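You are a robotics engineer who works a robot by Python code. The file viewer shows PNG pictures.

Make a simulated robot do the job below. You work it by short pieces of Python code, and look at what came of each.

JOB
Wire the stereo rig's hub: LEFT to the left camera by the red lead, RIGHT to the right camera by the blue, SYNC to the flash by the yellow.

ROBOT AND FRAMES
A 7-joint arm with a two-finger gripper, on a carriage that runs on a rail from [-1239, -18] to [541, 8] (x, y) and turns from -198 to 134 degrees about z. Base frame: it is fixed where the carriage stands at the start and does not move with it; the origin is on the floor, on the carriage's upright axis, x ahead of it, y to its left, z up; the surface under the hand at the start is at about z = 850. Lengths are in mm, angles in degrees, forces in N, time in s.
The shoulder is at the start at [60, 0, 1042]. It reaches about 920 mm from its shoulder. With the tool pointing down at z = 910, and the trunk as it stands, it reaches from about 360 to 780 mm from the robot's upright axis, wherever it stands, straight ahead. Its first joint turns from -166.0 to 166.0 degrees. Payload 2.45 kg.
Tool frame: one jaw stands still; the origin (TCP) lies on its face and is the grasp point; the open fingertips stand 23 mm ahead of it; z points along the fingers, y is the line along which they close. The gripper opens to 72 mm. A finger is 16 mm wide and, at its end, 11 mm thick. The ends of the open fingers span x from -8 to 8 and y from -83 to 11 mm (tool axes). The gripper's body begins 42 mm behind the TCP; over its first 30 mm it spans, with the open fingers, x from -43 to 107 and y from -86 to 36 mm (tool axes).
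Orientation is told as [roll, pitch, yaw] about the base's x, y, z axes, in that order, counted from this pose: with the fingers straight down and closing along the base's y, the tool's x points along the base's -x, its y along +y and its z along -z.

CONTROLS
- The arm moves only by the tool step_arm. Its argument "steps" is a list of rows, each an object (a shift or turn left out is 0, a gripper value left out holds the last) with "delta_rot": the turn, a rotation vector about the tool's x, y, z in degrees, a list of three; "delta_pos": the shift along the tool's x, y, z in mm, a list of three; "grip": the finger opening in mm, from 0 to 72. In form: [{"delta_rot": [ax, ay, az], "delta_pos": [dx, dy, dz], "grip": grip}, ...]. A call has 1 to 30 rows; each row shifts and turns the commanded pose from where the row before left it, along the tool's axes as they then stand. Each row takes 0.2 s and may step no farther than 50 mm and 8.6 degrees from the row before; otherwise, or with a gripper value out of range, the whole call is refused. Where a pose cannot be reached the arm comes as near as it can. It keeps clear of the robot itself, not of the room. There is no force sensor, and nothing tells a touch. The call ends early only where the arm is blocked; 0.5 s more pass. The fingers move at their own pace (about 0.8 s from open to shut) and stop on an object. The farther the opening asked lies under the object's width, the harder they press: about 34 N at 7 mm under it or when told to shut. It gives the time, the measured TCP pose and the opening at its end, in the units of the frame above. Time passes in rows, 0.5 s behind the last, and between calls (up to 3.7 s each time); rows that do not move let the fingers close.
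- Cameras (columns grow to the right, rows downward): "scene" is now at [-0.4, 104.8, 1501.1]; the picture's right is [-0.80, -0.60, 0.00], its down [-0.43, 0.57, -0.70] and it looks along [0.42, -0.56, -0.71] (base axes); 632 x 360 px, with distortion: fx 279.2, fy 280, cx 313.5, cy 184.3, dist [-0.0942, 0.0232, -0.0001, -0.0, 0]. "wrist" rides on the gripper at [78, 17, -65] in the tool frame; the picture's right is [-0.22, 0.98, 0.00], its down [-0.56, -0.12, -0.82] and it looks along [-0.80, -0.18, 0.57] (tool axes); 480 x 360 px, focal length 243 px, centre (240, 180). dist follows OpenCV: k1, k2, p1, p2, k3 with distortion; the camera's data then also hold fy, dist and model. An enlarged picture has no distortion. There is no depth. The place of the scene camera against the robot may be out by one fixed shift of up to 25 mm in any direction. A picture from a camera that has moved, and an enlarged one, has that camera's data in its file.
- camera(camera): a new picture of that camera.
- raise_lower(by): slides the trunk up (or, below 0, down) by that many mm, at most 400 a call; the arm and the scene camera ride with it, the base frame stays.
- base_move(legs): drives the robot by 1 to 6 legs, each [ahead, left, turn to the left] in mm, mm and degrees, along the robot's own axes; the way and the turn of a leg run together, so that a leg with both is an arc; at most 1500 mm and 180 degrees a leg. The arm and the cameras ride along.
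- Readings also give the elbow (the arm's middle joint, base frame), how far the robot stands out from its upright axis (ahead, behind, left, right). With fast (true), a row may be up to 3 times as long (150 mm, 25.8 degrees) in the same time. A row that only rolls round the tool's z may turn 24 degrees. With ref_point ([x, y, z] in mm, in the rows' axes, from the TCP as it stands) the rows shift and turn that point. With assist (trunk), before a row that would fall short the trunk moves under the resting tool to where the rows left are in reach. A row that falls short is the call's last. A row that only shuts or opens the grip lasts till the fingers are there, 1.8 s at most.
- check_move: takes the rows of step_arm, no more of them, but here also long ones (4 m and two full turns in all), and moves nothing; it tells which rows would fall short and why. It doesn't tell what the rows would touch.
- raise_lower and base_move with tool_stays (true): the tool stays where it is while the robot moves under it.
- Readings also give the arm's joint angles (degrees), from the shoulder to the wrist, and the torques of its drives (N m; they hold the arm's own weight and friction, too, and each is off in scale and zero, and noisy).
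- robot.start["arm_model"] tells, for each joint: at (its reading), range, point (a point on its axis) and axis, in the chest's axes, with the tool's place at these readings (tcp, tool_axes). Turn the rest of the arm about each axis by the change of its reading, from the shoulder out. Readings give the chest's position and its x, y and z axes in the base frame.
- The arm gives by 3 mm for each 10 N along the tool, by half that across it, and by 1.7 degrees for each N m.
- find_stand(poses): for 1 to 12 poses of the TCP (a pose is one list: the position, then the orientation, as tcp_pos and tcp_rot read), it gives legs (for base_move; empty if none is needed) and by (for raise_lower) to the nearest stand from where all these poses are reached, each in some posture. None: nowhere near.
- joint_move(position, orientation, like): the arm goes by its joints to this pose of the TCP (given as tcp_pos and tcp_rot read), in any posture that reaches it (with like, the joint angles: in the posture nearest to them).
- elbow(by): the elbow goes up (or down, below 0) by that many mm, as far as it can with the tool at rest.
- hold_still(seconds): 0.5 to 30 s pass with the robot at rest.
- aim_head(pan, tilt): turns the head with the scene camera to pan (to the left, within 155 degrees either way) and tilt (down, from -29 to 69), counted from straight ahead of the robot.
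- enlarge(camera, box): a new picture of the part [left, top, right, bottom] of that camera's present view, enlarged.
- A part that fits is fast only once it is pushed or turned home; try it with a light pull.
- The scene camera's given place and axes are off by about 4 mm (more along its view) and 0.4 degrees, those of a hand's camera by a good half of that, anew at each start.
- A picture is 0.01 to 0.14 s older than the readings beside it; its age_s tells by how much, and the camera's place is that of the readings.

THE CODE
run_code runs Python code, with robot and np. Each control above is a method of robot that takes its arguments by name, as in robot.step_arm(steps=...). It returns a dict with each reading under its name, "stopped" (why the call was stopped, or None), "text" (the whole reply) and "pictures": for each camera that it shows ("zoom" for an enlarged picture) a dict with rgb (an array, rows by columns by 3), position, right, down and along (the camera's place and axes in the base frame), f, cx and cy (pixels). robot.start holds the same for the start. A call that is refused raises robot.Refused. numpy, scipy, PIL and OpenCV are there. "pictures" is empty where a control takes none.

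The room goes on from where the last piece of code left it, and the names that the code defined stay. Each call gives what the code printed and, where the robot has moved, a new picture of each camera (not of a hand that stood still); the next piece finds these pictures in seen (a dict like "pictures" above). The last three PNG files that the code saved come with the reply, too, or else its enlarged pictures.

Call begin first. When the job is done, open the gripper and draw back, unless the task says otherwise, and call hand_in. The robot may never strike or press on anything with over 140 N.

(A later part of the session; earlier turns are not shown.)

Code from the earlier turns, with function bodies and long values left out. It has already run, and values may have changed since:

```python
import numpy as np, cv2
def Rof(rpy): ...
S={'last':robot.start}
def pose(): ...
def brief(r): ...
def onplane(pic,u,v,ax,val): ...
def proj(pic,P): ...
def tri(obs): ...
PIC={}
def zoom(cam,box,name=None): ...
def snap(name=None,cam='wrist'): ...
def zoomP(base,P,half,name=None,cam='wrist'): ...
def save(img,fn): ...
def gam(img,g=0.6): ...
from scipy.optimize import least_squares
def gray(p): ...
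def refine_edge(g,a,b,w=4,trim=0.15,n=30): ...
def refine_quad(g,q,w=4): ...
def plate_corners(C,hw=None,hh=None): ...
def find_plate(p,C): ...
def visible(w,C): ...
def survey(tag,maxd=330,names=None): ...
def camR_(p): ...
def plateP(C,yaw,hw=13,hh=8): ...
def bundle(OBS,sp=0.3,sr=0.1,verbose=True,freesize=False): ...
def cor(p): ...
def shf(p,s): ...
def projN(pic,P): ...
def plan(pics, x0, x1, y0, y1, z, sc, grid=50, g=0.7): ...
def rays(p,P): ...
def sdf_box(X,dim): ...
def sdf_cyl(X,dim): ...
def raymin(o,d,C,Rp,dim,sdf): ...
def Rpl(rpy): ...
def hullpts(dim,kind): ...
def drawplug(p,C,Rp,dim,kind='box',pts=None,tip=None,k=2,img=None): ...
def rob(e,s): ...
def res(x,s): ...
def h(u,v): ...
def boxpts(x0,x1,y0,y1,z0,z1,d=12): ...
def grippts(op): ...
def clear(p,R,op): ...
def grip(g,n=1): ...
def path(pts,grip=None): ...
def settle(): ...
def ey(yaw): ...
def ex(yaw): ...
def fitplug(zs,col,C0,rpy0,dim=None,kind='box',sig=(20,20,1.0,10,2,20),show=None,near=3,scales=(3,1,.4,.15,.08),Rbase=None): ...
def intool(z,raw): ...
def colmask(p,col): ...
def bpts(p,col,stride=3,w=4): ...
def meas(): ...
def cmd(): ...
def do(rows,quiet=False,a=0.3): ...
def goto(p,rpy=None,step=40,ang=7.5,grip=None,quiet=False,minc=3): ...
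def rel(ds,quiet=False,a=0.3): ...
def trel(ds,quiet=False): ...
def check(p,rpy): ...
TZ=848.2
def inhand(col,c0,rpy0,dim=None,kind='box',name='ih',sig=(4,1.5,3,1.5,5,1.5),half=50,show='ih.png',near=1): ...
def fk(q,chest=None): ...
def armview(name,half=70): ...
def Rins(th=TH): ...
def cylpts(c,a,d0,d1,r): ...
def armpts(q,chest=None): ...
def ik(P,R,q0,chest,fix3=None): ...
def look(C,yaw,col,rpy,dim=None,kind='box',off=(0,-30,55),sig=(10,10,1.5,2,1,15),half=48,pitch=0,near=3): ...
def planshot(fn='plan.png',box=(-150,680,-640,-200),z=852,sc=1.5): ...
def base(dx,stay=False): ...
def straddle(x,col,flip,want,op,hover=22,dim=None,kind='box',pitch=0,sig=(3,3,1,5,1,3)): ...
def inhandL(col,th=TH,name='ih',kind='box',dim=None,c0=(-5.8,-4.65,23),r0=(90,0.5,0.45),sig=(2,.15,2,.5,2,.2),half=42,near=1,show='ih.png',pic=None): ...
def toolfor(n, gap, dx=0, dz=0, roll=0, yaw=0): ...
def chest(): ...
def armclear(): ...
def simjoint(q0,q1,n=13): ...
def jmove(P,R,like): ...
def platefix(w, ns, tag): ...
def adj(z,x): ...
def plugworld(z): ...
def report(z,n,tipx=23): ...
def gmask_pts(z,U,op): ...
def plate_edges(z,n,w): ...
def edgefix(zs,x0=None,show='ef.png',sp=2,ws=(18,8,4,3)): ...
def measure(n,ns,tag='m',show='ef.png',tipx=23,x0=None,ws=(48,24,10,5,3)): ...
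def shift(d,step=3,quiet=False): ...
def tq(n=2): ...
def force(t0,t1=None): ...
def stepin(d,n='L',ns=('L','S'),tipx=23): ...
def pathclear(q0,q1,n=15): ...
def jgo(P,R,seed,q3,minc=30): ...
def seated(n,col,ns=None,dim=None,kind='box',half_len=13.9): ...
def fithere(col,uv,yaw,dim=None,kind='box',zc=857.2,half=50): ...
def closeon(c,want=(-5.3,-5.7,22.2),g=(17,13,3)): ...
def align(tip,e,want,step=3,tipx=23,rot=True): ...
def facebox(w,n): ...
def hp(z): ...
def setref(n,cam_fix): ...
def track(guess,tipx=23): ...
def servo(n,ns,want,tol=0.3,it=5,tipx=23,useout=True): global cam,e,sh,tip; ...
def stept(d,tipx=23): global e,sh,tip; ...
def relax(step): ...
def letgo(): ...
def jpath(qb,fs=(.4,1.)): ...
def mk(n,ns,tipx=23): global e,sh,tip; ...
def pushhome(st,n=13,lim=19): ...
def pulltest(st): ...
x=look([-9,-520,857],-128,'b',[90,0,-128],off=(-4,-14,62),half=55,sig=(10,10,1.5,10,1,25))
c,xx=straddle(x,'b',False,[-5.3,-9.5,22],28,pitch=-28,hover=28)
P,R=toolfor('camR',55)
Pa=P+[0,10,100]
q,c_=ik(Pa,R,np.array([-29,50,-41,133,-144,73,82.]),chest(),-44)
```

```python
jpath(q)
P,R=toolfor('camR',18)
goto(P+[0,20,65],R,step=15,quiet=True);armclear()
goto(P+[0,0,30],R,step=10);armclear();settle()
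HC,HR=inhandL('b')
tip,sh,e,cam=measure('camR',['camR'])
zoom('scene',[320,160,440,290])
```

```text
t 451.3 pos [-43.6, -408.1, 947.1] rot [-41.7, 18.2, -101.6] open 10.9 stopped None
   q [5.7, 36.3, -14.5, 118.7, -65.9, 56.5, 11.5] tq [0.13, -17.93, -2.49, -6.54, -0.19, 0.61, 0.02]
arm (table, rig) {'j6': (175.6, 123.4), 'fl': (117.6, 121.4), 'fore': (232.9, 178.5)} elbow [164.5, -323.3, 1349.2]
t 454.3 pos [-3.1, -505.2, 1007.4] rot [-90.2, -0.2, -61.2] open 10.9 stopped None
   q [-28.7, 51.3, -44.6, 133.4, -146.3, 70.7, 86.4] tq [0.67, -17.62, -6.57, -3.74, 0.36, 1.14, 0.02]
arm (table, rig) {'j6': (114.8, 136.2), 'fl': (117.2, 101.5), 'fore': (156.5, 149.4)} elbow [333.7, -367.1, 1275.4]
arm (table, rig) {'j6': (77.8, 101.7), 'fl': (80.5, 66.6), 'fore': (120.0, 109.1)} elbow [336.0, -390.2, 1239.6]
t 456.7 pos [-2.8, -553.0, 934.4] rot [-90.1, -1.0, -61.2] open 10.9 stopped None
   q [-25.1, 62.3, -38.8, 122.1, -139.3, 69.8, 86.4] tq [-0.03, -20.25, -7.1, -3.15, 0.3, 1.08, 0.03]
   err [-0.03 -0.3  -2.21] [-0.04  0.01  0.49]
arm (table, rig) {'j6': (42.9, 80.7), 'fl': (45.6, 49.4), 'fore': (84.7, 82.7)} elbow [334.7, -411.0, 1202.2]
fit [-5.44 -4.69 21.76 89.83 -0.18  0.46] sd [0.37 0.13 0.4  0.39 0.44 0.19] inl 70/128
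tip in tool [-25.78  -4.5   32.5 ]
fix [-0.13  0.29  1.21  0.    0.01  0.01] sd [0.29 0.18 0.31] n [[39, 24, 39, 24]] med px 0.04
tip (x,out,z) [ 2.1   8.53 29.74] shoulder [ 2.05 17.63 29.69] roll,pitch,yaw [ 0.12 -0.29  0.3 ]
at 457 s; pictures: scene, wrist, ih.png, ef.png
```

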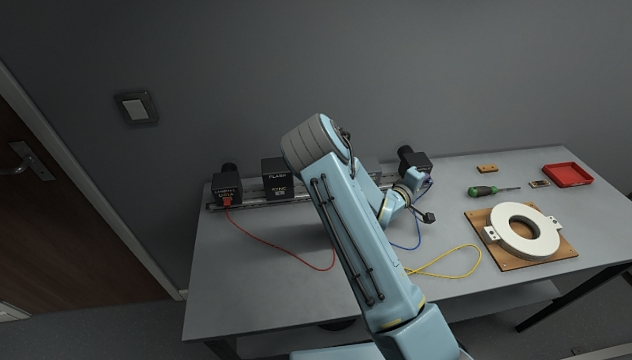

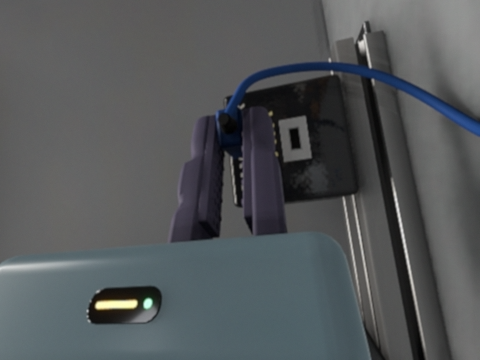

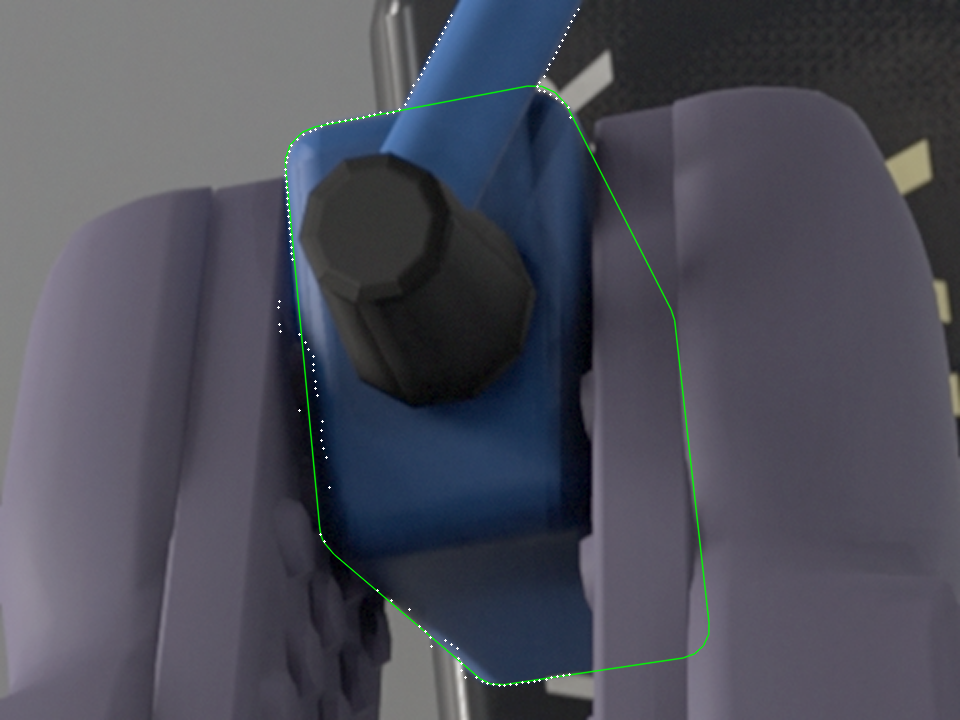

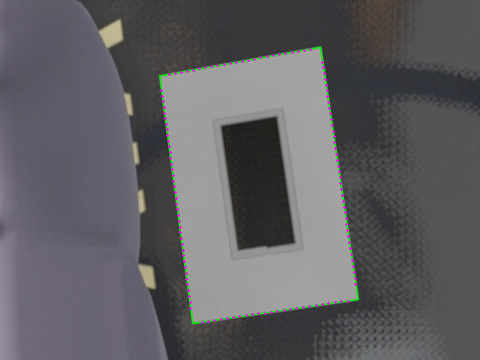

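```python
_pe=plate_edges
def plate_edges(z,n,w):
    out=_pe(z,n,w)
    return [o for o in out if o[3] in S.get('edges',(0,1,2,3))]
Tq=tq(1)
align(tip,e,[0.2,7,0.5],step=4,rot=False);armclear();force(Tq,tq(1))
HC,HR=inhandL('b',show=None);S['edges']=(1,2)
tip,sh,e,cam=measure('camR',['camR'],x0=S['fix'],ws=(30,12,5,3))
servo('camR',['camR'],[-0.4,3.5,-0.2],tol=0.45,it=4);setref('camR',S['fix']);S['cam']=cam;T0=tq();brief(S['last'])
```

```text
t 459.8 pos [-4.5, -554.9, 907.6] rot [-90.0, -1.0, -61.2] open 10.9 stopped None
   q [-23.9, 66.1, -37.1, 120.3, -138.8, 71.1, 87.7] tq [-0.03, -20.25, -6.99, -2.99, 0.34, 1.14, 0.03]
   err [ 0.16 -0.55  0.89] [-0.13  0.01  0.35]
arm (table, rig) {'j6': (15.2, 79.6), 'fl': (17.2, 39.4), 'fore': (56.6, 80.5)} elbow [329.8, -421.2, 1178.9]
   force on plug [-0.5 -0.9 -0.5] dtq [ 0.02 -0.71 -0.09  0.44  0.04  0.03 -0.01]
fit [-5.36 -4.68 21.7  89.95 -0.25  0.41] sd [0.37 0.13 0.4  0.38 0.43 0.19] inl 85/109
tip in tool [-25.71  -4.52  32.41]
fix [ 1.64 -0.13  0.65 -0.    0.    0.  ] sd [0.84 4.84 1.05] n [[0, 2, 12, 0]] med px 0.03
tip (x,out,z) [-0.21  7.03  1.  ] shoulder [-0.25 16.13  0.95] roll,pitch,yaw [ 0.33 -0.37  0.26]
fix [ 1.49  0.08  1.41 -0.    0.    0.  ] sd [0.83 4.82 1.12] n [[0, 6, 12, 0]] med px 0.03
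tip (x,out,z) [-0.85  2.81 -0.71] shoulder [-0.9  11.91 -0.76] roll,pitch,yaw [ 0.27 -0.32  0.28]
fix [ 0.43  0.11  0.83 -0.    0.    0.  ] sd [0.84 4.83 1.1 ] n [[0, 4, 11, 0]] med px 0.02
tip (x,out,z) [-0.78  3.24  0.4 ] shoulder [-0.81 12.34  0.33] roll,pitch,yaw [ 0.29 -0.45  0.21]
fix [ 1.82 -0.17  0.54 -0.    0.    0.  ] sd [0.83 4.82 1.14] n [[0, 6, 12, 0]] med px 0.03
tip (x,out,z) [-0.66  4.05 -0.86] shoulder [-0.7  13.15 -0.93] roll,pitch,yaw [ 0.21 -0.48  0.25]
fix [ 1.27  0.24  2.07 -0.    0.    0.  ] sd [0.87 4.82 1.09] n [[0, 5, 10, 0]] med px 0.03
tip (x,out,z) [0.38 4.09 0.16] shoulder [ 0.34 13.19  0.09] roll,pitch,yaw [ 0.33 -0.38  0.26]
ref points 3223
t 465.7 pos [-4.7, -558.9, 906.1] rot [-90.0, -1.0, -61.2] open 10.9 stopped None
   q [-23.8, 66.2, -36.9, 119.6, -138.3, 70.9, 87.2] tq [0.28, -20.72, -7.33, -3.1, 0.42, 1.05, 0.0]
at 466 s; pictures: scene, wrist, ef.png, ref.png
```

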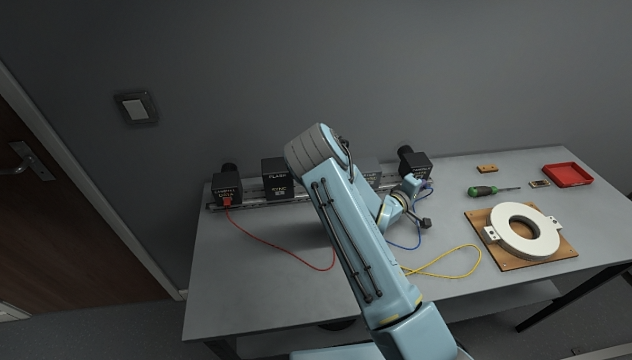

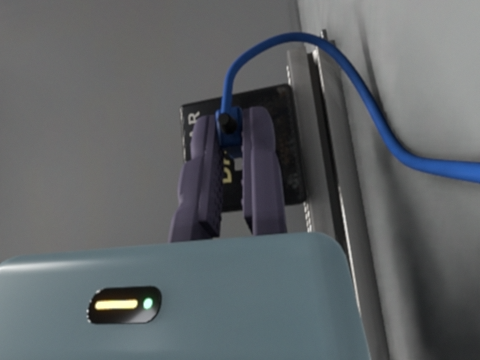

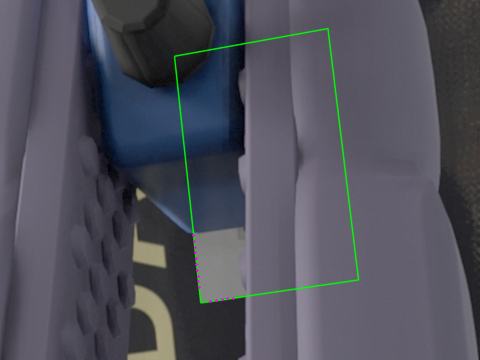

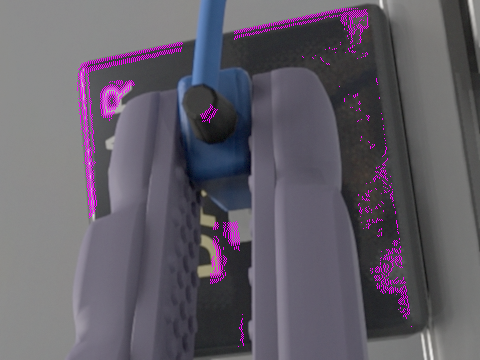

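```python
F=stept([-0.3,-2,0]);F=pushhome(stept)
```

```text
ncc 0.98 tip (x,out,z) [0.28 2.63 0.13] shoulder [ 0.24 11.73  0.08] roll,pitch,yaw [ 0.35 -0.37  0.31]
   force on plug [ 0.1 -0.2  0. ] dtq [ 0.1  -0.07 -0.06  0.14 -0.02 -0.01  0.03]
ncc 0.97 tip (x,out,z) [-0.14  0.24  0.22] shoulder [-0.16  9.34  0.16] roll,pitch,yaw [ 0.32 -0.39  0.14]
   force on plug [ 0.1  0.2 -0.1] dtq [ 0.07 -0.07 -0.08 -0.05 -0.02  0.03  0.  ]
ncc 0.96 tip (x,out,z) [-0.37 -1.55  0.05] shoulder [-0.41  7.55  0.03] roll,pitch,yaw [ 0.42 -0.14  0.26]
   force on plug [ 0.1  2.1 -4.6] dtq [-0.42 -2.3  -1.54 -1.46 -0.02  0.74  0.08]
ncc 0.95 tip (x,out,z) [-0.59 -3.01  0.05] shoulder [-0.61  6.09  0.  ] roll,pitch,yaw [ 0.34 -0.31  0.15]
   force on plug [-0.8  4.  -2.1] dtq [-1.36 -1.21 -0.26 -2.04 -0.52  0.29  0.03]
ncc 0.94 tip (x,out,z) [-0.64 -4.9   0.1 ] shoulder [-0.62  4.2   0.  ] roll,pitch,yaw [ 0.15 -0.61 -0.16]
   force on plug [-0.3  7.4  0.5] dtq [-1.88 -0.83  0.69 -3.06 -1.14 -0.26 -0.05]
ncc 0.90 tip (x,out,z) [-1.19 -7.26  0.41] shoulder [-1.16  1.84  0.3 ] roll,pitch,yaw [ 0.09 -0.74 -0.21]
   force on plug [ 0.6 12.   0.4] dtq [-2.51 -1.46  0.57 -4.89 -1.74 -0.34 -0.06]
ncc 0.87 tip (x,out,z) [-0.15 -7.9  -0.31] shoulder [-0.13  1.19 -0.42] roll,pitch,yaw [ 0.26 -0.65 -0.15]
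   force on plug [0.6 9.6 0.8] dtq [-1.89 -0.88  0.64 -3.82 -1.42 -0.35 -0.08]
ncc 0.82 tip (x,out,z) [ -1.7  -11.35   0.85] shoulder [-1.66 -2.25  0.76] roll,pitch,yaw [ 0.21 -0.51 -0.22]
   force on plug [ 0.6  9.9 -1.5] dtq [-1.99 -1.72 -0.11 -4.38 -1.27  0.06 -0.03]
ncc 0.87 tip (x,out,z) [-0.64 -9.95  0.03] shoulder [-0.61 -0.85 -0.04] roll,pitch,yaw [ 0.23 -0.46 -0.22]
   force on plug [ 1.5 16.2 -2.1] dtq [-2.99 -2.99 -0.32 -6.9  -2.11 -0.03 -0.01]
ncc 0.87 tip (x,out,z) [ -0.8  -10.21   0.14] shoulder [-0.72 -1.11  0.05] roll,pitch,yaw [ 0.19 -0.58 -0.54]
   force on plug [ 0.7 21.5 -0.1] dtq [-4.59 -2.89  1.02 -8.97 -3.06 -0.53 -0.05]
at 477 s; pictures: scene, wrist, 965_zoom.png, 969_zoom.png, 973_zoom.png
```

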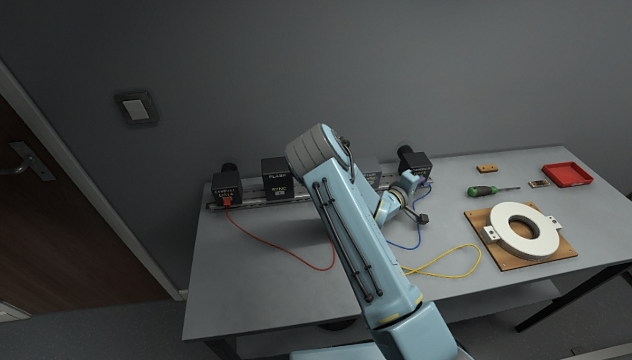

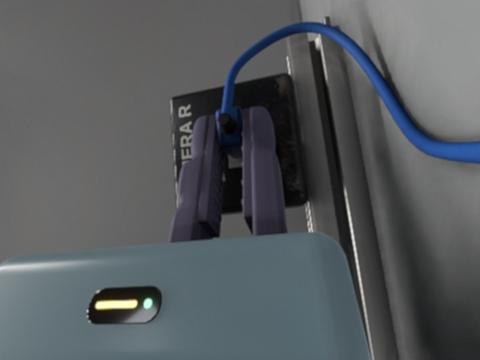

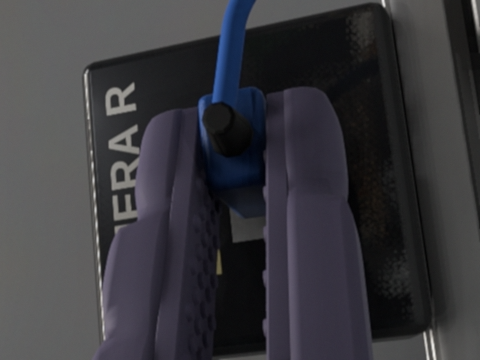

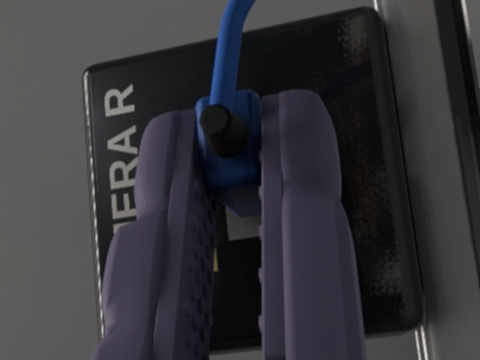

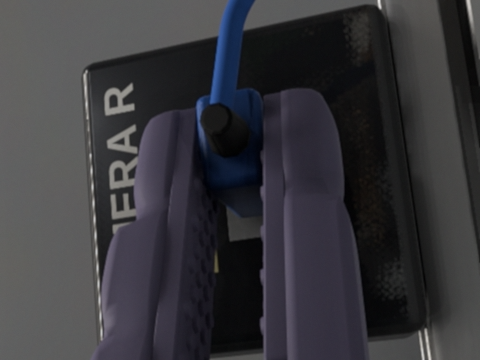

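```python
setref('camR',S['fix']);F=pulltest(stept);print('relax');relax(stept);letgo();S['edges']=(0,1,2,3)
jgo([15,-490,1040],[0,0,-90],[20,24,0,105,-16,59,-38],0)
grip(60);goto([16,-560,960],[0,15,-90],quiet=True);settle()
xx=seated('camR','b')
```

```text
ref points 4372
ncc 0.97 tip (x,out,z) [ -0.79 -10.24   0.13] shoulder [-0.74 -1.14  0.03] roll,pitch,yaw [ 0.19 -0.63 -0.33]
   force on plug [-1.1 13.6  0.4] dtq [-3.6  -1.68  1.35 -5.73 -2.1  -0.39 -0.04]
ncc 0.96 tip (x,out,z) [-0.6  -9.96  0.04] shoulder [-0.6  -0.86 -0.03] roll,pitch,yaw [ 0.37 -0.45 -0.  ]
   force on plug [-3.2  4.2 -1.9] dtq [-2.5  -1.78  0.73 -2.36 -0.77  0.2   0.03]
ncc 0.96 tip (x,out,z) [ -0.72 -10.23   0.14] shoulder [-0.74 -1.13  0.04] roll,pitch,yaw [ 0.28 -0.65  0.14]
   force on plug [-4.2 -1.   0.6] dtq [-2.    0.21  1.55  0.05 -0.26 -0.11  0.02]
ncc 0.96 tip (x,out,z) [ -0.75 -10.34   0.18] shoulder [-0.78 -1.24  0.08] roll,pitch,yaw [ 0.26 -0.66  0.14]
   force on plug [-4.5 -3.2  0.9] dtq [-1.58  0.43  1.65  0.99  0.04 -0.13  0.  ]
relax
ncc 0.96 tip (x,out,z) [ -0.69 -10.1    0.08] shoulder [-0.68 -1.   -0.04] roll,pitch,yaw [ 0.16 -0.77 -0.04]
   force on plug [-1.9  6.2  3.3] dtq [-2.29  0.23  2.31 -2.4  -1.2  -0.74 -0.06]
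ncc 0.97 tip (x,out,z) [-0.62 -9.96  0.02] shoulder [-0.57 -0.86 -0.03] roll,pitch,yaw [ 0.17 -0.31 -0.31]
   force on plug [-0.7 14.1  0.5] dtq [-3.6  -1.68  1.29 -5.97 -2.09 -0.44 -0.07]
ncc 0.97 tip (x,out,z) [ -0.66 -10.1    0.05] shoulder [-0.67 -1.   -0.03] roll,pitch,yaw [ 0.14 -0.49  0.08]
   force on plug [-0.6  6.4  0.8] dtq [-1.73 -0.63  0.87 -2.63 -1.02 -0.29 -0.01]
ncc 0.95 tip (x,out,z) [ -0.59 -10.04   0.01] shoulder [-0.62 -0.94 -0.06] roll,pitch,yaw [ 0.19 -0.44  0.17]
   force on plug [-2.2  1.4  2.5] dtq [-1.48  0.68  1.78 -0.55 -0.5  -0.51 -0.03]
   force on plug [ 0.2  0.5 -0.1] dtq [ 0.08 -0.43  0.05 -0.22 -0.05 -0.02  0.  ]
arm (table, rig) {'j6': (53.5, 83.7), 'fl': (57.5, 41.6), 'fore': (97.7, 88.5)} elbow [349.4, -400.9, 1216.0]
arm (table, rig) {'j6': (122.9, 138.2), 'fl': (127.2, 98.3), 'fore': (167.7, 155.8)} elbow [352.7, -350.4, 1285.6]
to [ 22.  24.  -0. 105. -16.  59. -40.] path clear [ 78.9  122.93 981.44]
t 496.4 pos [16.0, -491.1, 1039.8] rot [-0.1, 0.1, -90.2] open 23.9 stopped None
   q [23.1, 24.1, 1.5, 105.1, -16.9, 59.4, -39.2] tq [-0.12, -17.13, -0.4, -8.99, -0.05, 0.08, 0.07]
arm (table, rig) {'j6': (319.8, 144.8), 'fl': (258.2, 157.7), 'fore': (355.1, 186.1)} elbow [123.2, -236.0, 1397.5]
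fix [-0.03  0.87  0.13  0.    0.01 -0.01] sd [0.32 0.38 0.33] n [[7, 24, 8, 18]] med px 0.04
fit [ -19.01 -585.85  910.71   -2.43    1.88  -90.18] sd [0.14 0.22 0.37 0.74 0.85 0.37] inl 181/273
shoulder (x,out,z) [-0.48 -0.07 -1.12]
at 499 s; pictures: scene, wrist, ref.png, seat.png
```

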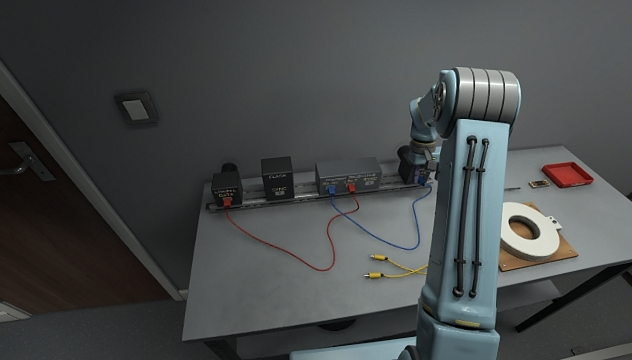

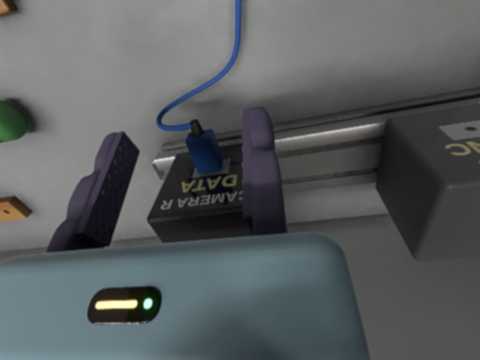

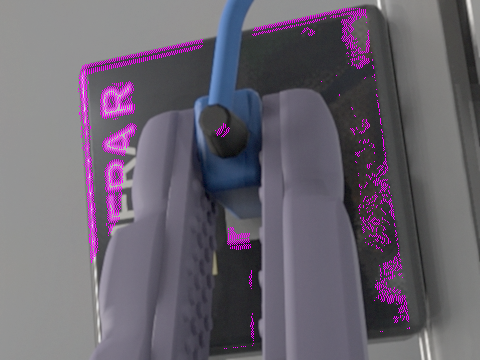

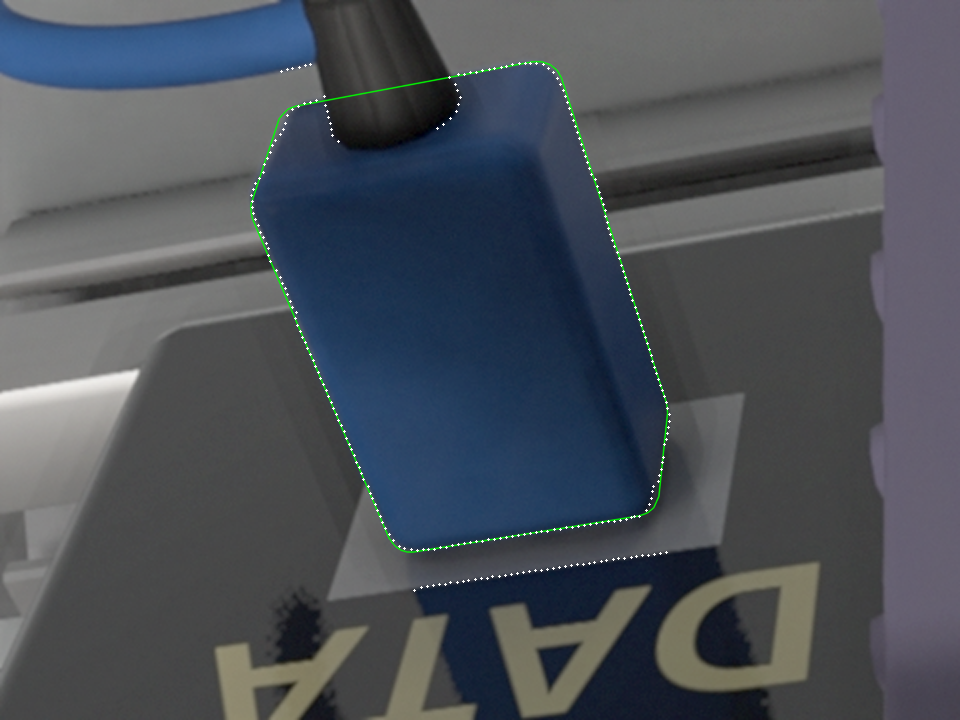

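```python
grip(34);goto([16,-480,1040],[0,0,-90],quiet=True);base(215)
Y1=np.array([195,-335,855.])
goto([165,-345,975],[0,0,-90],quiet=True)
views=[([165,-345,915],[0,0,-90]),([190,-368,915],[0,0,-5]),([232,-305,918],[0,0,-160])]
for i,(p,rpy) in enumerate(views):
    goto(p,rpy,quiet=True);settle();w=snap('py%d'%i);print(proj(w,Y1));armclear()
    z=zoomP(cor(w),Y1+[3,0,0],60,'pyz%d'%i);save(cv2.resize(gam(z['rgb'],.7),None,fx=2,fy=2,interpolation=cv2.INTER_CUBIC),'py%d.png'%i)
```

```text
t 502.5 pos [232.8, -473.8, 1038.7] rot [-0.3, -0.1, -89.7] open 34.0 stopped None
   q [22.3, 22.8, -0.5, 107.7, -15.2, 57.6, -40.8] tq [0.23, -16.61, -0.41, -9.0, 0.05, -0.02, 0.01]
[431.9, 7.7, -92.0] [431.1, 7.3, 1042.1]
[286.82  50.75]
arm (table, rig) {'j6': (195.5, 234.8), 'fl': (133.6, 210.5), 'fore': (257.5, 278.7)} elbow [279.2, -225.6, 1381.3]
[299.62  70.98]
arm (table, rig) {'j6': (194.6, 214.2), 'fl': (132.9, 189.0), 'fore': (254.5, 271.6)} elbow [247.3, -202.4, 1375.2]
[274.24 127.28]
arm (table, rig) {'j6': (199.2, 276.2), 'fl': (137.6, 249.8), 'fore': (266.4, 303.1)} elbow [344.4, -231.6, 1396.4]
at 514 s; pictures: scene, wrist, py0.png, py1.png, py2.png
```

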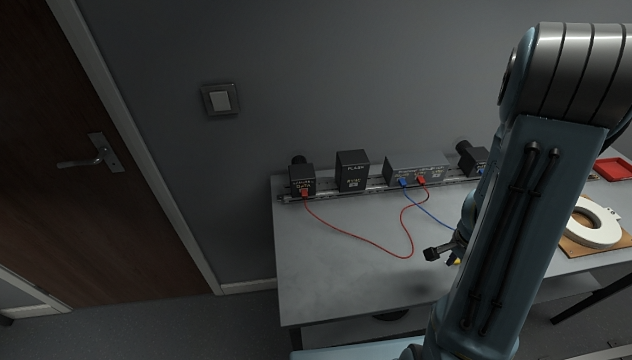

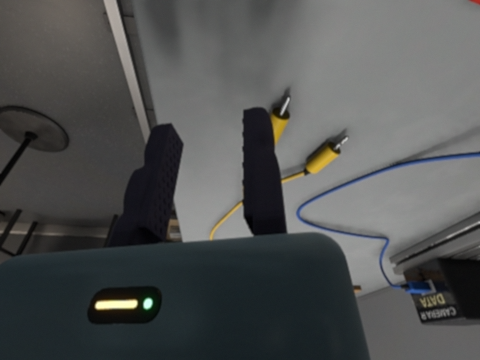

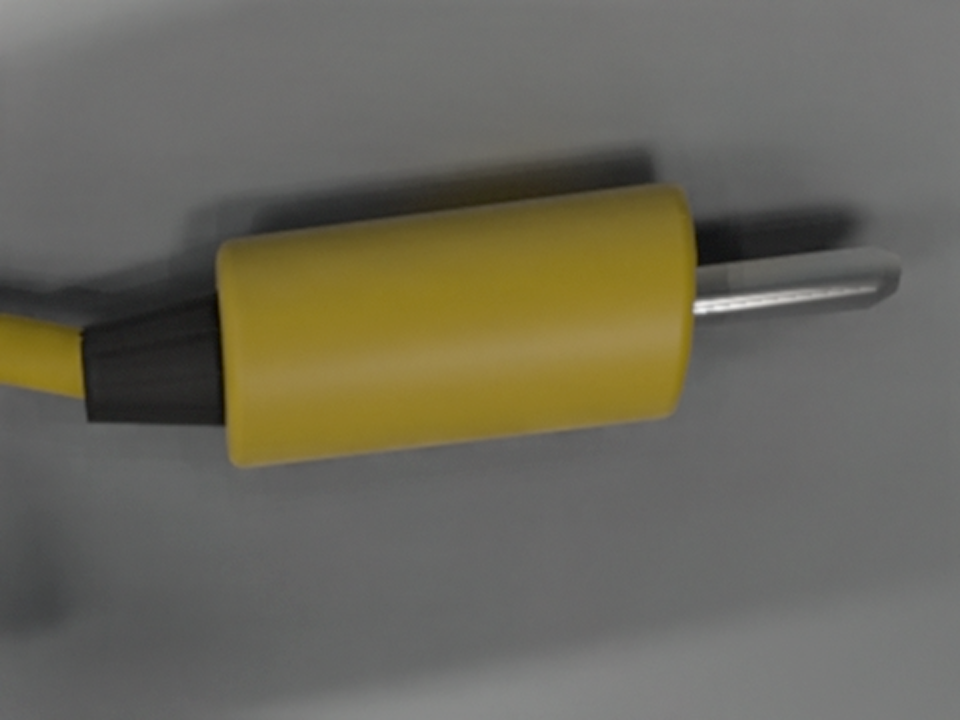

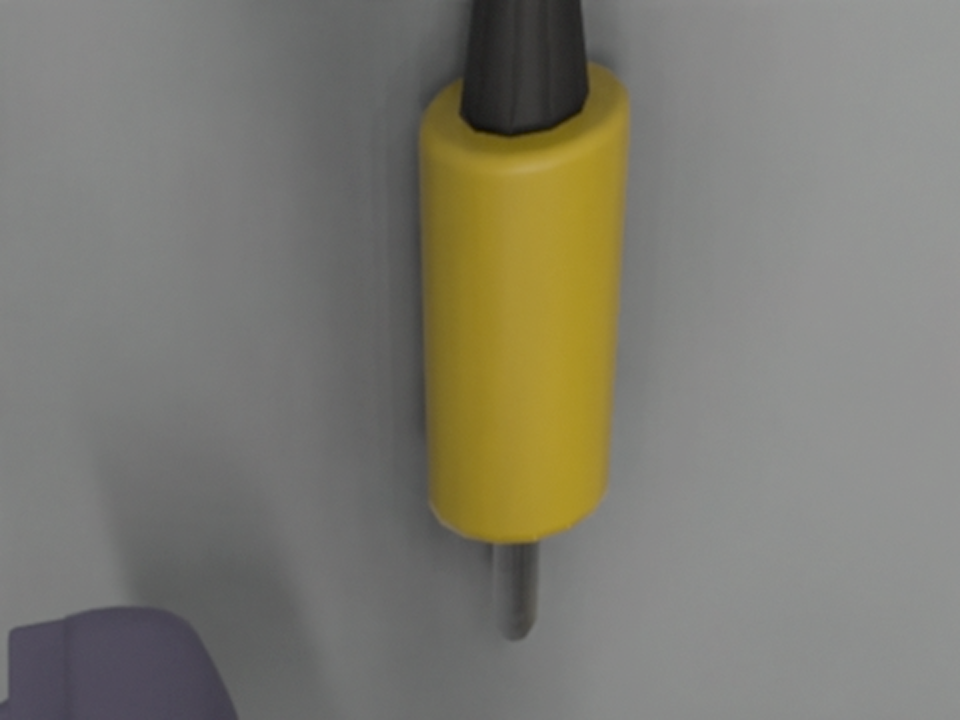

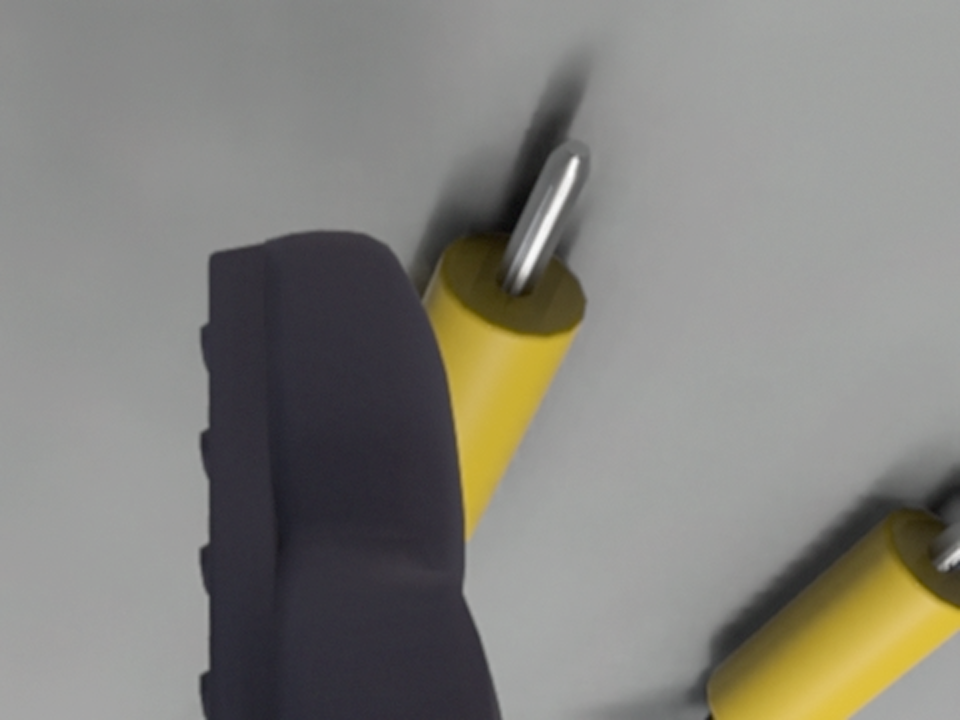

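```python
zs=[cor(PIC['pyz%d'%i]) for i in range(3)];Ps=[bpts(z,'y') for z in zs];Ps[0]=Ps[0][Ps[0][:,0]>100];Ps[2]=Ps[2][Ps[2][:,0]<320]
Ds=[rays(z,P) for z,P in zip(zs,Ps)]
def res(x,s):
    out=[raymin(z['position']+x[7+3*i:10+3*i],D,x[:3],Rpl([0,x[3],x[4]]),[x[5],x[6],0,0.9],sdf_cyl) for i,(z,D) in enumerate(zip(zs,Ds))]
    return np.r_[rob(np.concatenate(out),s)/0.25,x[7:]/0.7]
x=np.r_[196,-333,855,0,-3,28,14,np.zeros(9)]
for fs in (3,1,.4,.15,.08): x=least_squares(res,x,args=(fs,)).x
print(x,np.median(np.abs(res(x,9)))*.25);xY=x.copy();DIMY=np.array([x[5],x[6],x[6],.9])
zz=[shf(zs[i],x[7+3*i:10+3*i]) for i in range(3)];Rp=Rpl([0,x[3],x[4]])
P,e_=tri([(zz[0],)+h(900,272),(zz[1],)+h(515,633),(zz[2],)+h(575,151)]);print('pin tip',(P-x[:3])@Rp,e_)
save(np.hstack([drawplug(zz[i],x[:3],Rp,DIMY,'cyl',pts=Ps[i],k=1) for i in range(3)]),'fit.png')
```

```text
[ 195.47 -332.49  856.14   -0.18   -5.98   27.67   12.8    -0.38   -0.62   -0.06    0.22   -0.19    0.61    0.16    0.82   -0.56] 0.02887797791292406
pin tip [27.07  0.13  0.13] [[-1.7, 0.4], [0.8, 0.6], [0.6, -0.6]]
at 514 s; pictures: fit.png
```

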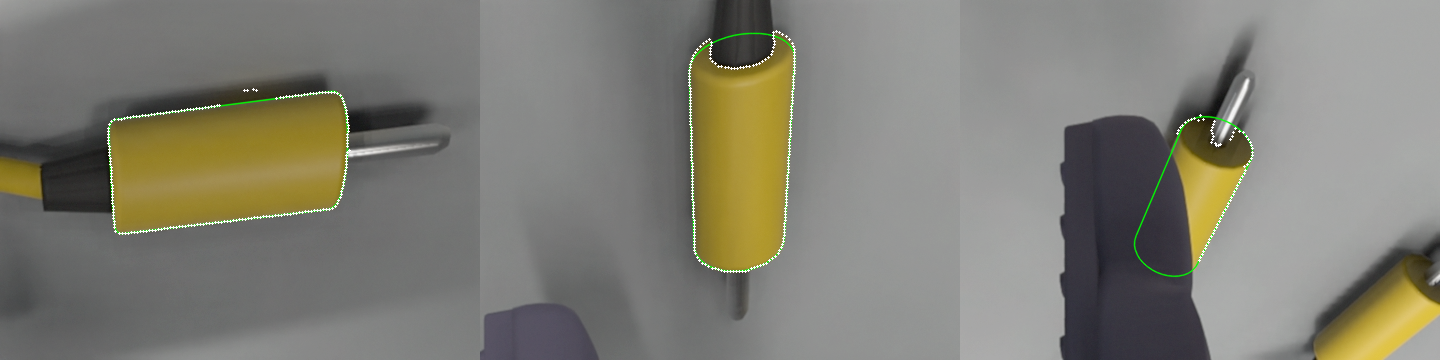

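```python
DIMY=np.array([27.9,12.9,12.9,.9]);TIPY=27.2
x=np.r_[xY[:2],TZ+6.5,90,0,xY[4]]
goto([200,-335,935],[0,0,-80],quiet=True)
c,xx=straddle(x,'y',False,[-4,-9,19.3],26,dim=DIMY,kind='cyl',sig=(3,3,1,.01,1,3));armclear()
```

```text
fit [ 194.72 -331.33  856.13   90.     -0.95   -5.56] sd [0.34 0.17 0.38 0.01 0.67 0.28] inl 128/158
in tool [-3.49 -7.94 19.86] yaw err 0.41998720386858235
t 520.2 pos [191.8, -323.3, 875.9] rot [-0.1, 0.1, -6.1] open 25.9 stopped None
   q [50.2, 33.0, 13.4, 134.6, -33.6, 17.1, -100.9] tq [0.16, -15.85, 0.43, -5.03, 0.09, -0.16, 0.05]
arm (table, rig) {'j6': (156.3, 238.4), 'fl': (94.7, 230.5), 'fore': (226.4, 273.3)} elbow [237.4, -213.1, 1363.2]
at 520 s; pictures: scene, wrist, g.png
```

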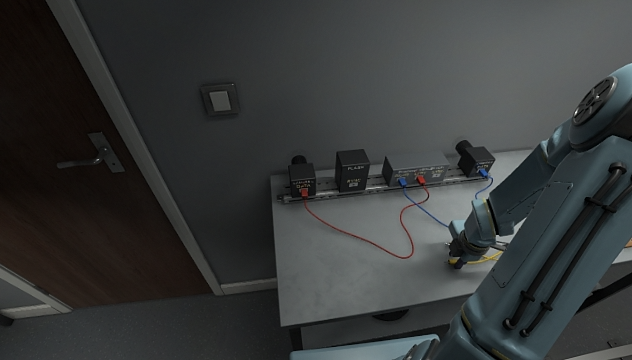

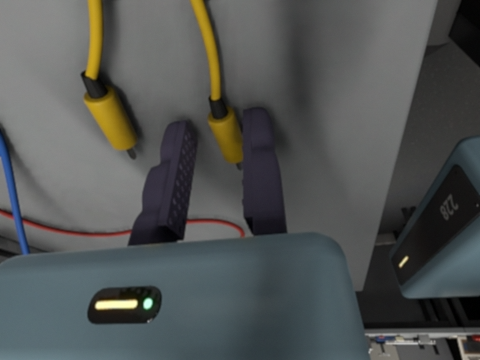

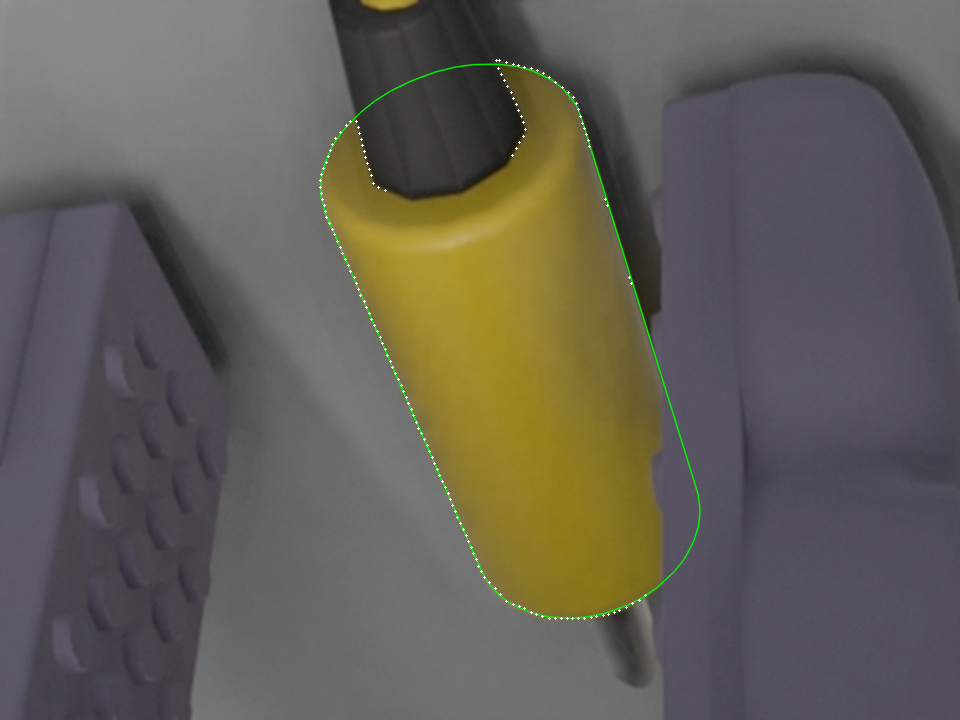

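```python
closeon(c,want=(-4,-6.2,19.0),g=(18,14,4))
rel([[0,0,5],[0,0,15],[0,0,25]],quiet=True)
def inhandY(th=0,c0=(-4,-5.1,19),show='ih.png',half=46):
    w=snap('ih');p,R=pose();pic=zoomP(w,p+R@np.array(c0,float),half,'ihz');zt=intool(cor(pic),None);Rb=(Rof([0,-th,0])).T
    x=fitplug(zt,'y',c0,(0,0,.45),DIMY,'cyl',(2,.25,2,.001,2,.2),show=None,Rbase=Rb,near=1,scales=(1,.4,.15,.08));Rp=Rb@Rpl(x[3:])
    pin=[[[13.9,s*1.75,0],[26,s*1.75,0],[TIPY,0,0]] for s in(1,-1)]
    if show: save(drawplug(zt,x[:3],Rp,DIMY,'cyl',pts=bpts(zt,'y'),tip=pin),show)
    print('tip in tool',x[:3]+Rp[:,0]*TIPY);return x[:3].copy(),Rp
HC,HR=inhandY()
goto([170,-400,975],[0,0,-50],step=20,quiet=True)
P,R=toolfor('S',24);goto(P+[0,30,40],R,step=20);armclear()
```

```text
t 523.2 pos [189.8, -325.6, 876.3] rot [-0.1, 0.1, -6.1] open 11.6 stopped None
   q [50.1, 33.2, 13.4, 134.4, -33.6, 17.2, -100.9] tq [0.25, -16.09, 0.82, -4.92, 0.14, -0.06, 0.02]
fit [-4.14 -4.77 19.48 -0.   -1.25  0.53] sd [0.42 0.15 0.48 0.   0.73 0.18] inl 108/159
tip in tool [-31.34  -4.52  18.89]
t 527.7 pos [147.3, -526.7, 970.2] rot [0.1, 1.3, -89.4] open 11.6 stopped None
   q [28.8, 38.9, 0.5, 91.5, -17.0, 59.2, -46.2] tq [0.42, -22.06, 0.02, -8.67, 0.14, -0.07, 0.0]
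   err [ 1.72 -0.65 -0.55] [-0.1   0.05 -0.38]
arm (table, rig) {'j6': (250.2, 104.1), 'fl': (188.0, 84.2), 'fore': (286.7, 142.1)} elbow [282.0, -297.2, 1334.0]
at 528 s; pictures: scene, wrist, ih.png
```

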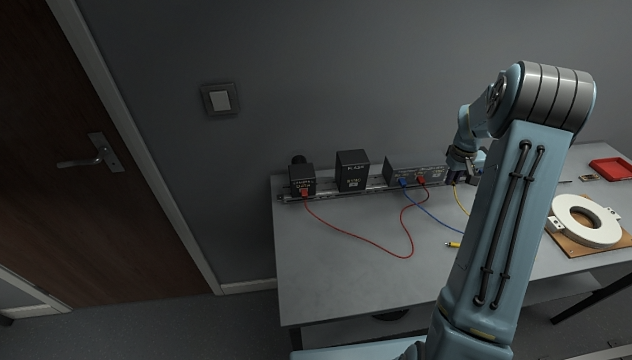

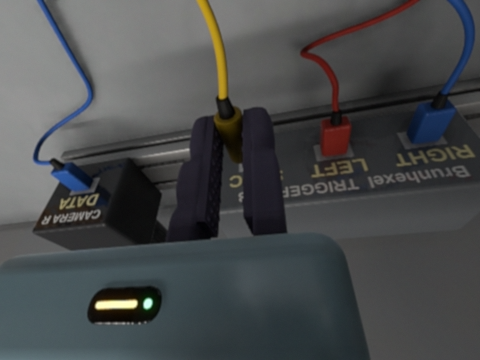

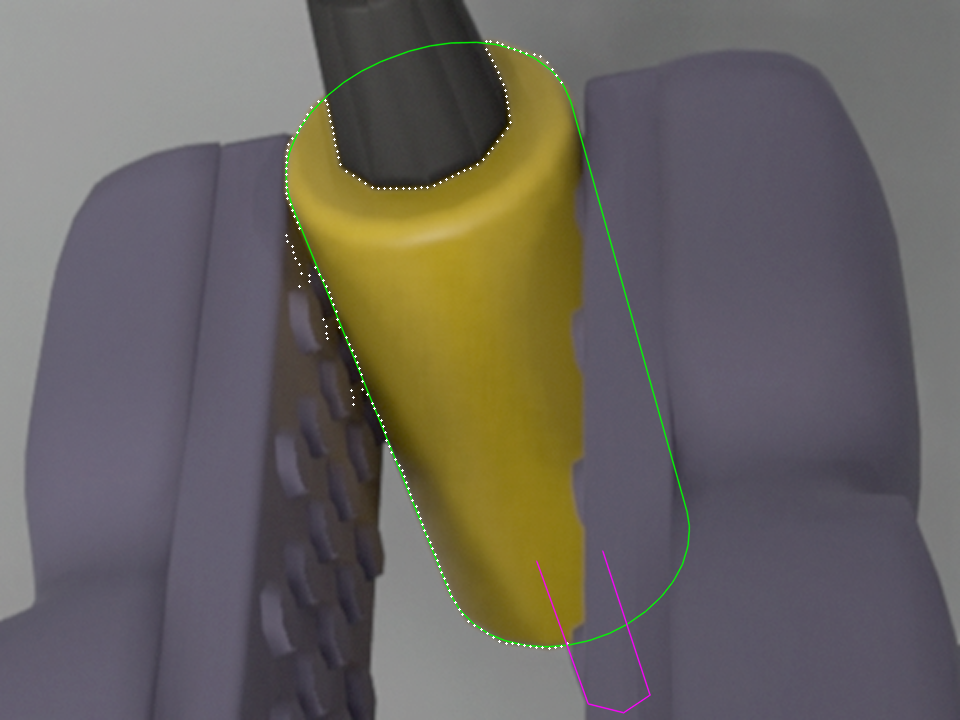

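```python
def inhandY(th=0,c0=(-4,-4.9,19),show='ih.png',half=46,p0=-0.3,sp=0.35):
    w=snap('ih');p,R=pose();pic=zoomP(w,p+R@np.array(c0,float),half,'ihz');zt=intool(cor(pic),None);Rb=(Rof([0,-th,0])).T
    x=fitplug(zt,'y',c0,(0,p0,.45),DIMY,'cyl',(2,.15,2,.001,sp,.2),show=None,Rbase=Rb,near=1,scales=(1,.4,.15,.08));Rp=Rb@Rpl(x[3:])
    pin=[[[13.9,s*1.75,0],[26,s*1.75,0],[TIPY,0,0]] for s in(1,-1)]
    if show: save(drawplug(zt,x[:3],Rp,DIMY,'cyl',pts=bpts(zt,'y'),tip=pin),show)
    print('tip in tool',x[:3]+Rp[:,0]*TIPY);return x[:3].copy(),Rp
HC,HR=inhandY(show=None)
P,R=toolfor('S',21);goto(P+[-14,0,8],R,step=10);armclear();settle()
HC,HR=inhandY()
tip,sh,e,cam=measure('S',['S','L'],tipx=TIPY)
```

```text
fit [-4.13 -4.81 19.67  0.   -0.29  0.56] sd [0.28 0.11 0.32 0.   0.32 0.17] inl 72/127
tip in tool [-31.33  -4.55  19.54]
t 529.2 pos [133.1, -559.3, 939.7] rot [0.0, 0.4, -89.5] open 11.6 stopped None
   q [28.6, 45.3, 0.7, 84.7, -16.6, 58.8, -45.9] tq [0.3, -23.71, -0.5, -8.74, 0.13, -0.12, 0.08]
   err [ 1.44 -0.57  0.82] [-0.    0.11 -0.31]
arm (table, rig) {'j6': (218.7, 75.0), 'fl': (157.0, 49.2), 'fore': (254.8, 113.5)} elbow [267.8, -323.0, 1297.5]
fit [-4.14 -4.88 19.65 -0.   -0.32  0.45] sd [0.29 0.11 0.31 0.   0.32 0.17] inl 58/117
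tip in tool [-31.33  -4.67  19.5 ]
fix [ 0.06  0.06  0.52 -0.02  0.05 -0.06] sd [0.27 0.21 0.22] n [[10, 24, 8, 0], [7, 14, 16, 24]] med px 0.17
tip (x,out,z) [-13.13   7.86   8.43] shoulder [-13.16  21.16   8.46] roll,pitch,yaw [-0.08  0.12  0.14]
at 530 s; pictures: scene, wrist, ih.png, ef.png
```

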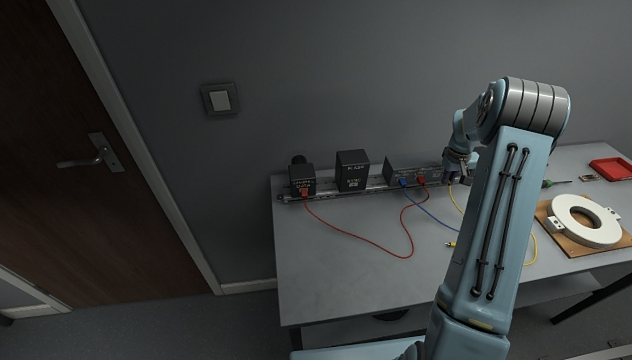

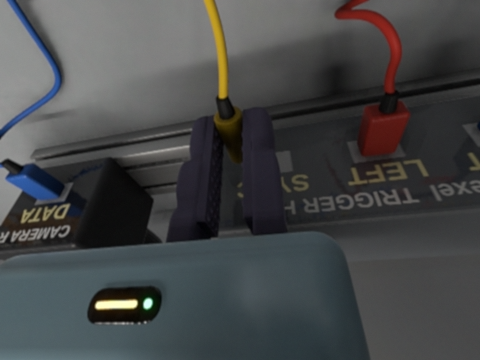

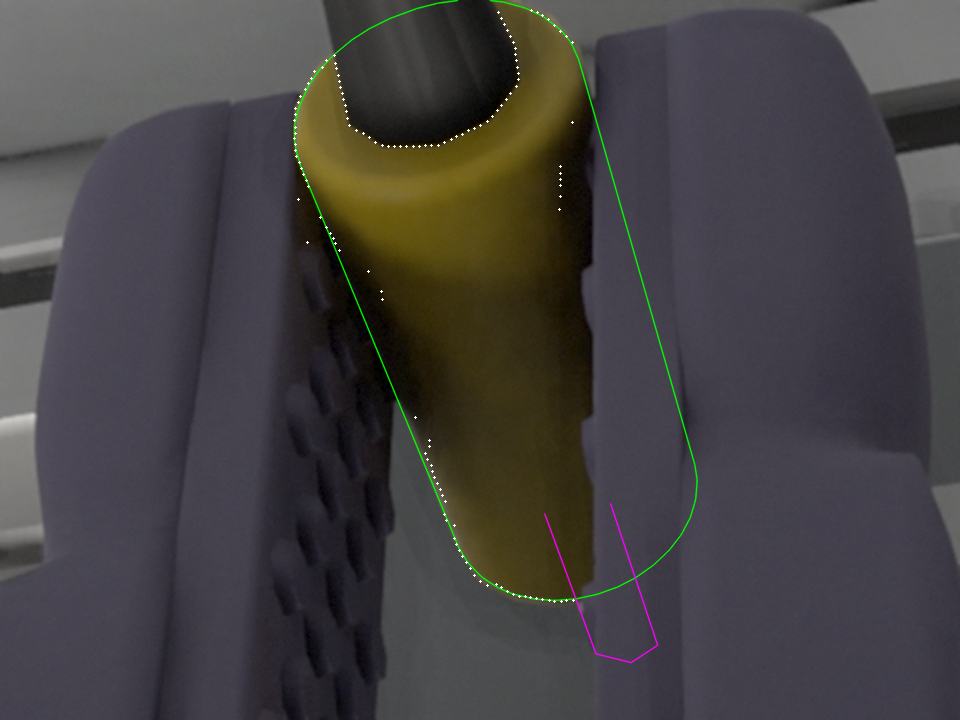

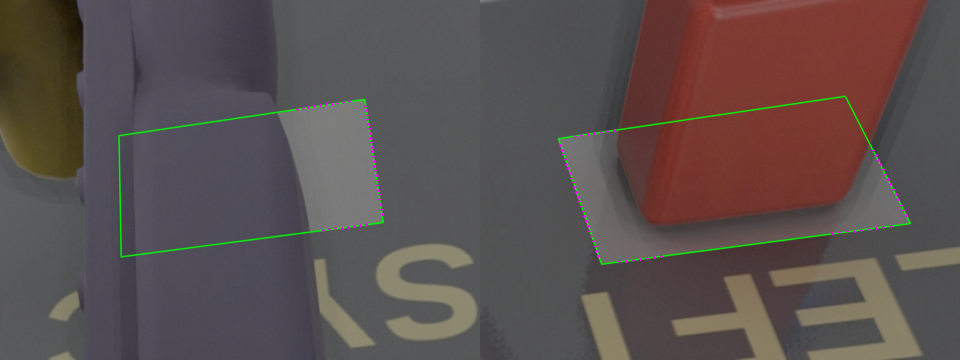

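```python
align(tip,e,[-0.3,6,0.3],step=3,tipx=TIPY,rot=False);settle()
tip,sh,e,cam=measure('S',['S','L','R'],x0=S['fix'],ws=(30,12,5,3),tipx=TIPY)
servo('S',['S','L','R'],[-0.1,3,0],tol=0.35,it=5,tipx=TIPY);T0=tq();brief(S['last'])
```

```text
t 531.1 pos [142.3, -559.5, 931.0] rot [0.0, 0.4, -89.5] open 11.6 stopped None
   q [27.7, 45.6, 0.7, 86.0, -16.1, 56.9, -44.4] tq [-0.14, -24.06, -0.34, -8.62, 0.11, -0.1, 0.06]
   err [-2.64  1.09  0.01] [-0.    0.08 -0.21]
fix [ 1.26  0.44 -0.15  0.07  0.16 -0.3 ] sd [0.12 0.14 0.18] n [[7, 0, 8, 24], [7, 15, 16, 24], [10, 0, 6, 24]] med px 0.19
tip (x,out,z) [-2.83  5.82 -0.88] shoulder [-2.8  19.12 -0.85] roll,pitch,yaw [-0.26  0.13 -0.13]
fix [ 0.53 -0.77 -0.09  0.06  0.18 -0.29] sd [0.12 0.14 0.18] n [[10, 0, 14, 24], [7, 16, 15, 24], [10, 0, 6, 24]] med px 0.17
tip (x,out,z) [ 0.24  3.8  -0.26] shoulder [ 0.27 17.1  -0.22] roll,pitch,yaw [-0.26  0.15 -0.11]
t 534.3 pos [145.7, -562.4, 931.5] rot [0.0, 0.4, -89.5] open 11.6 stopped None
   q [27.3, 45.6, 0.7, 85.9, -16.1, 57.0, -44.1] tq [0.24, -23.55, -0.35, -8.96, 0.06, 0.0, 0.02]
at 534 s; pictures: scene, wrist, ef.png
```

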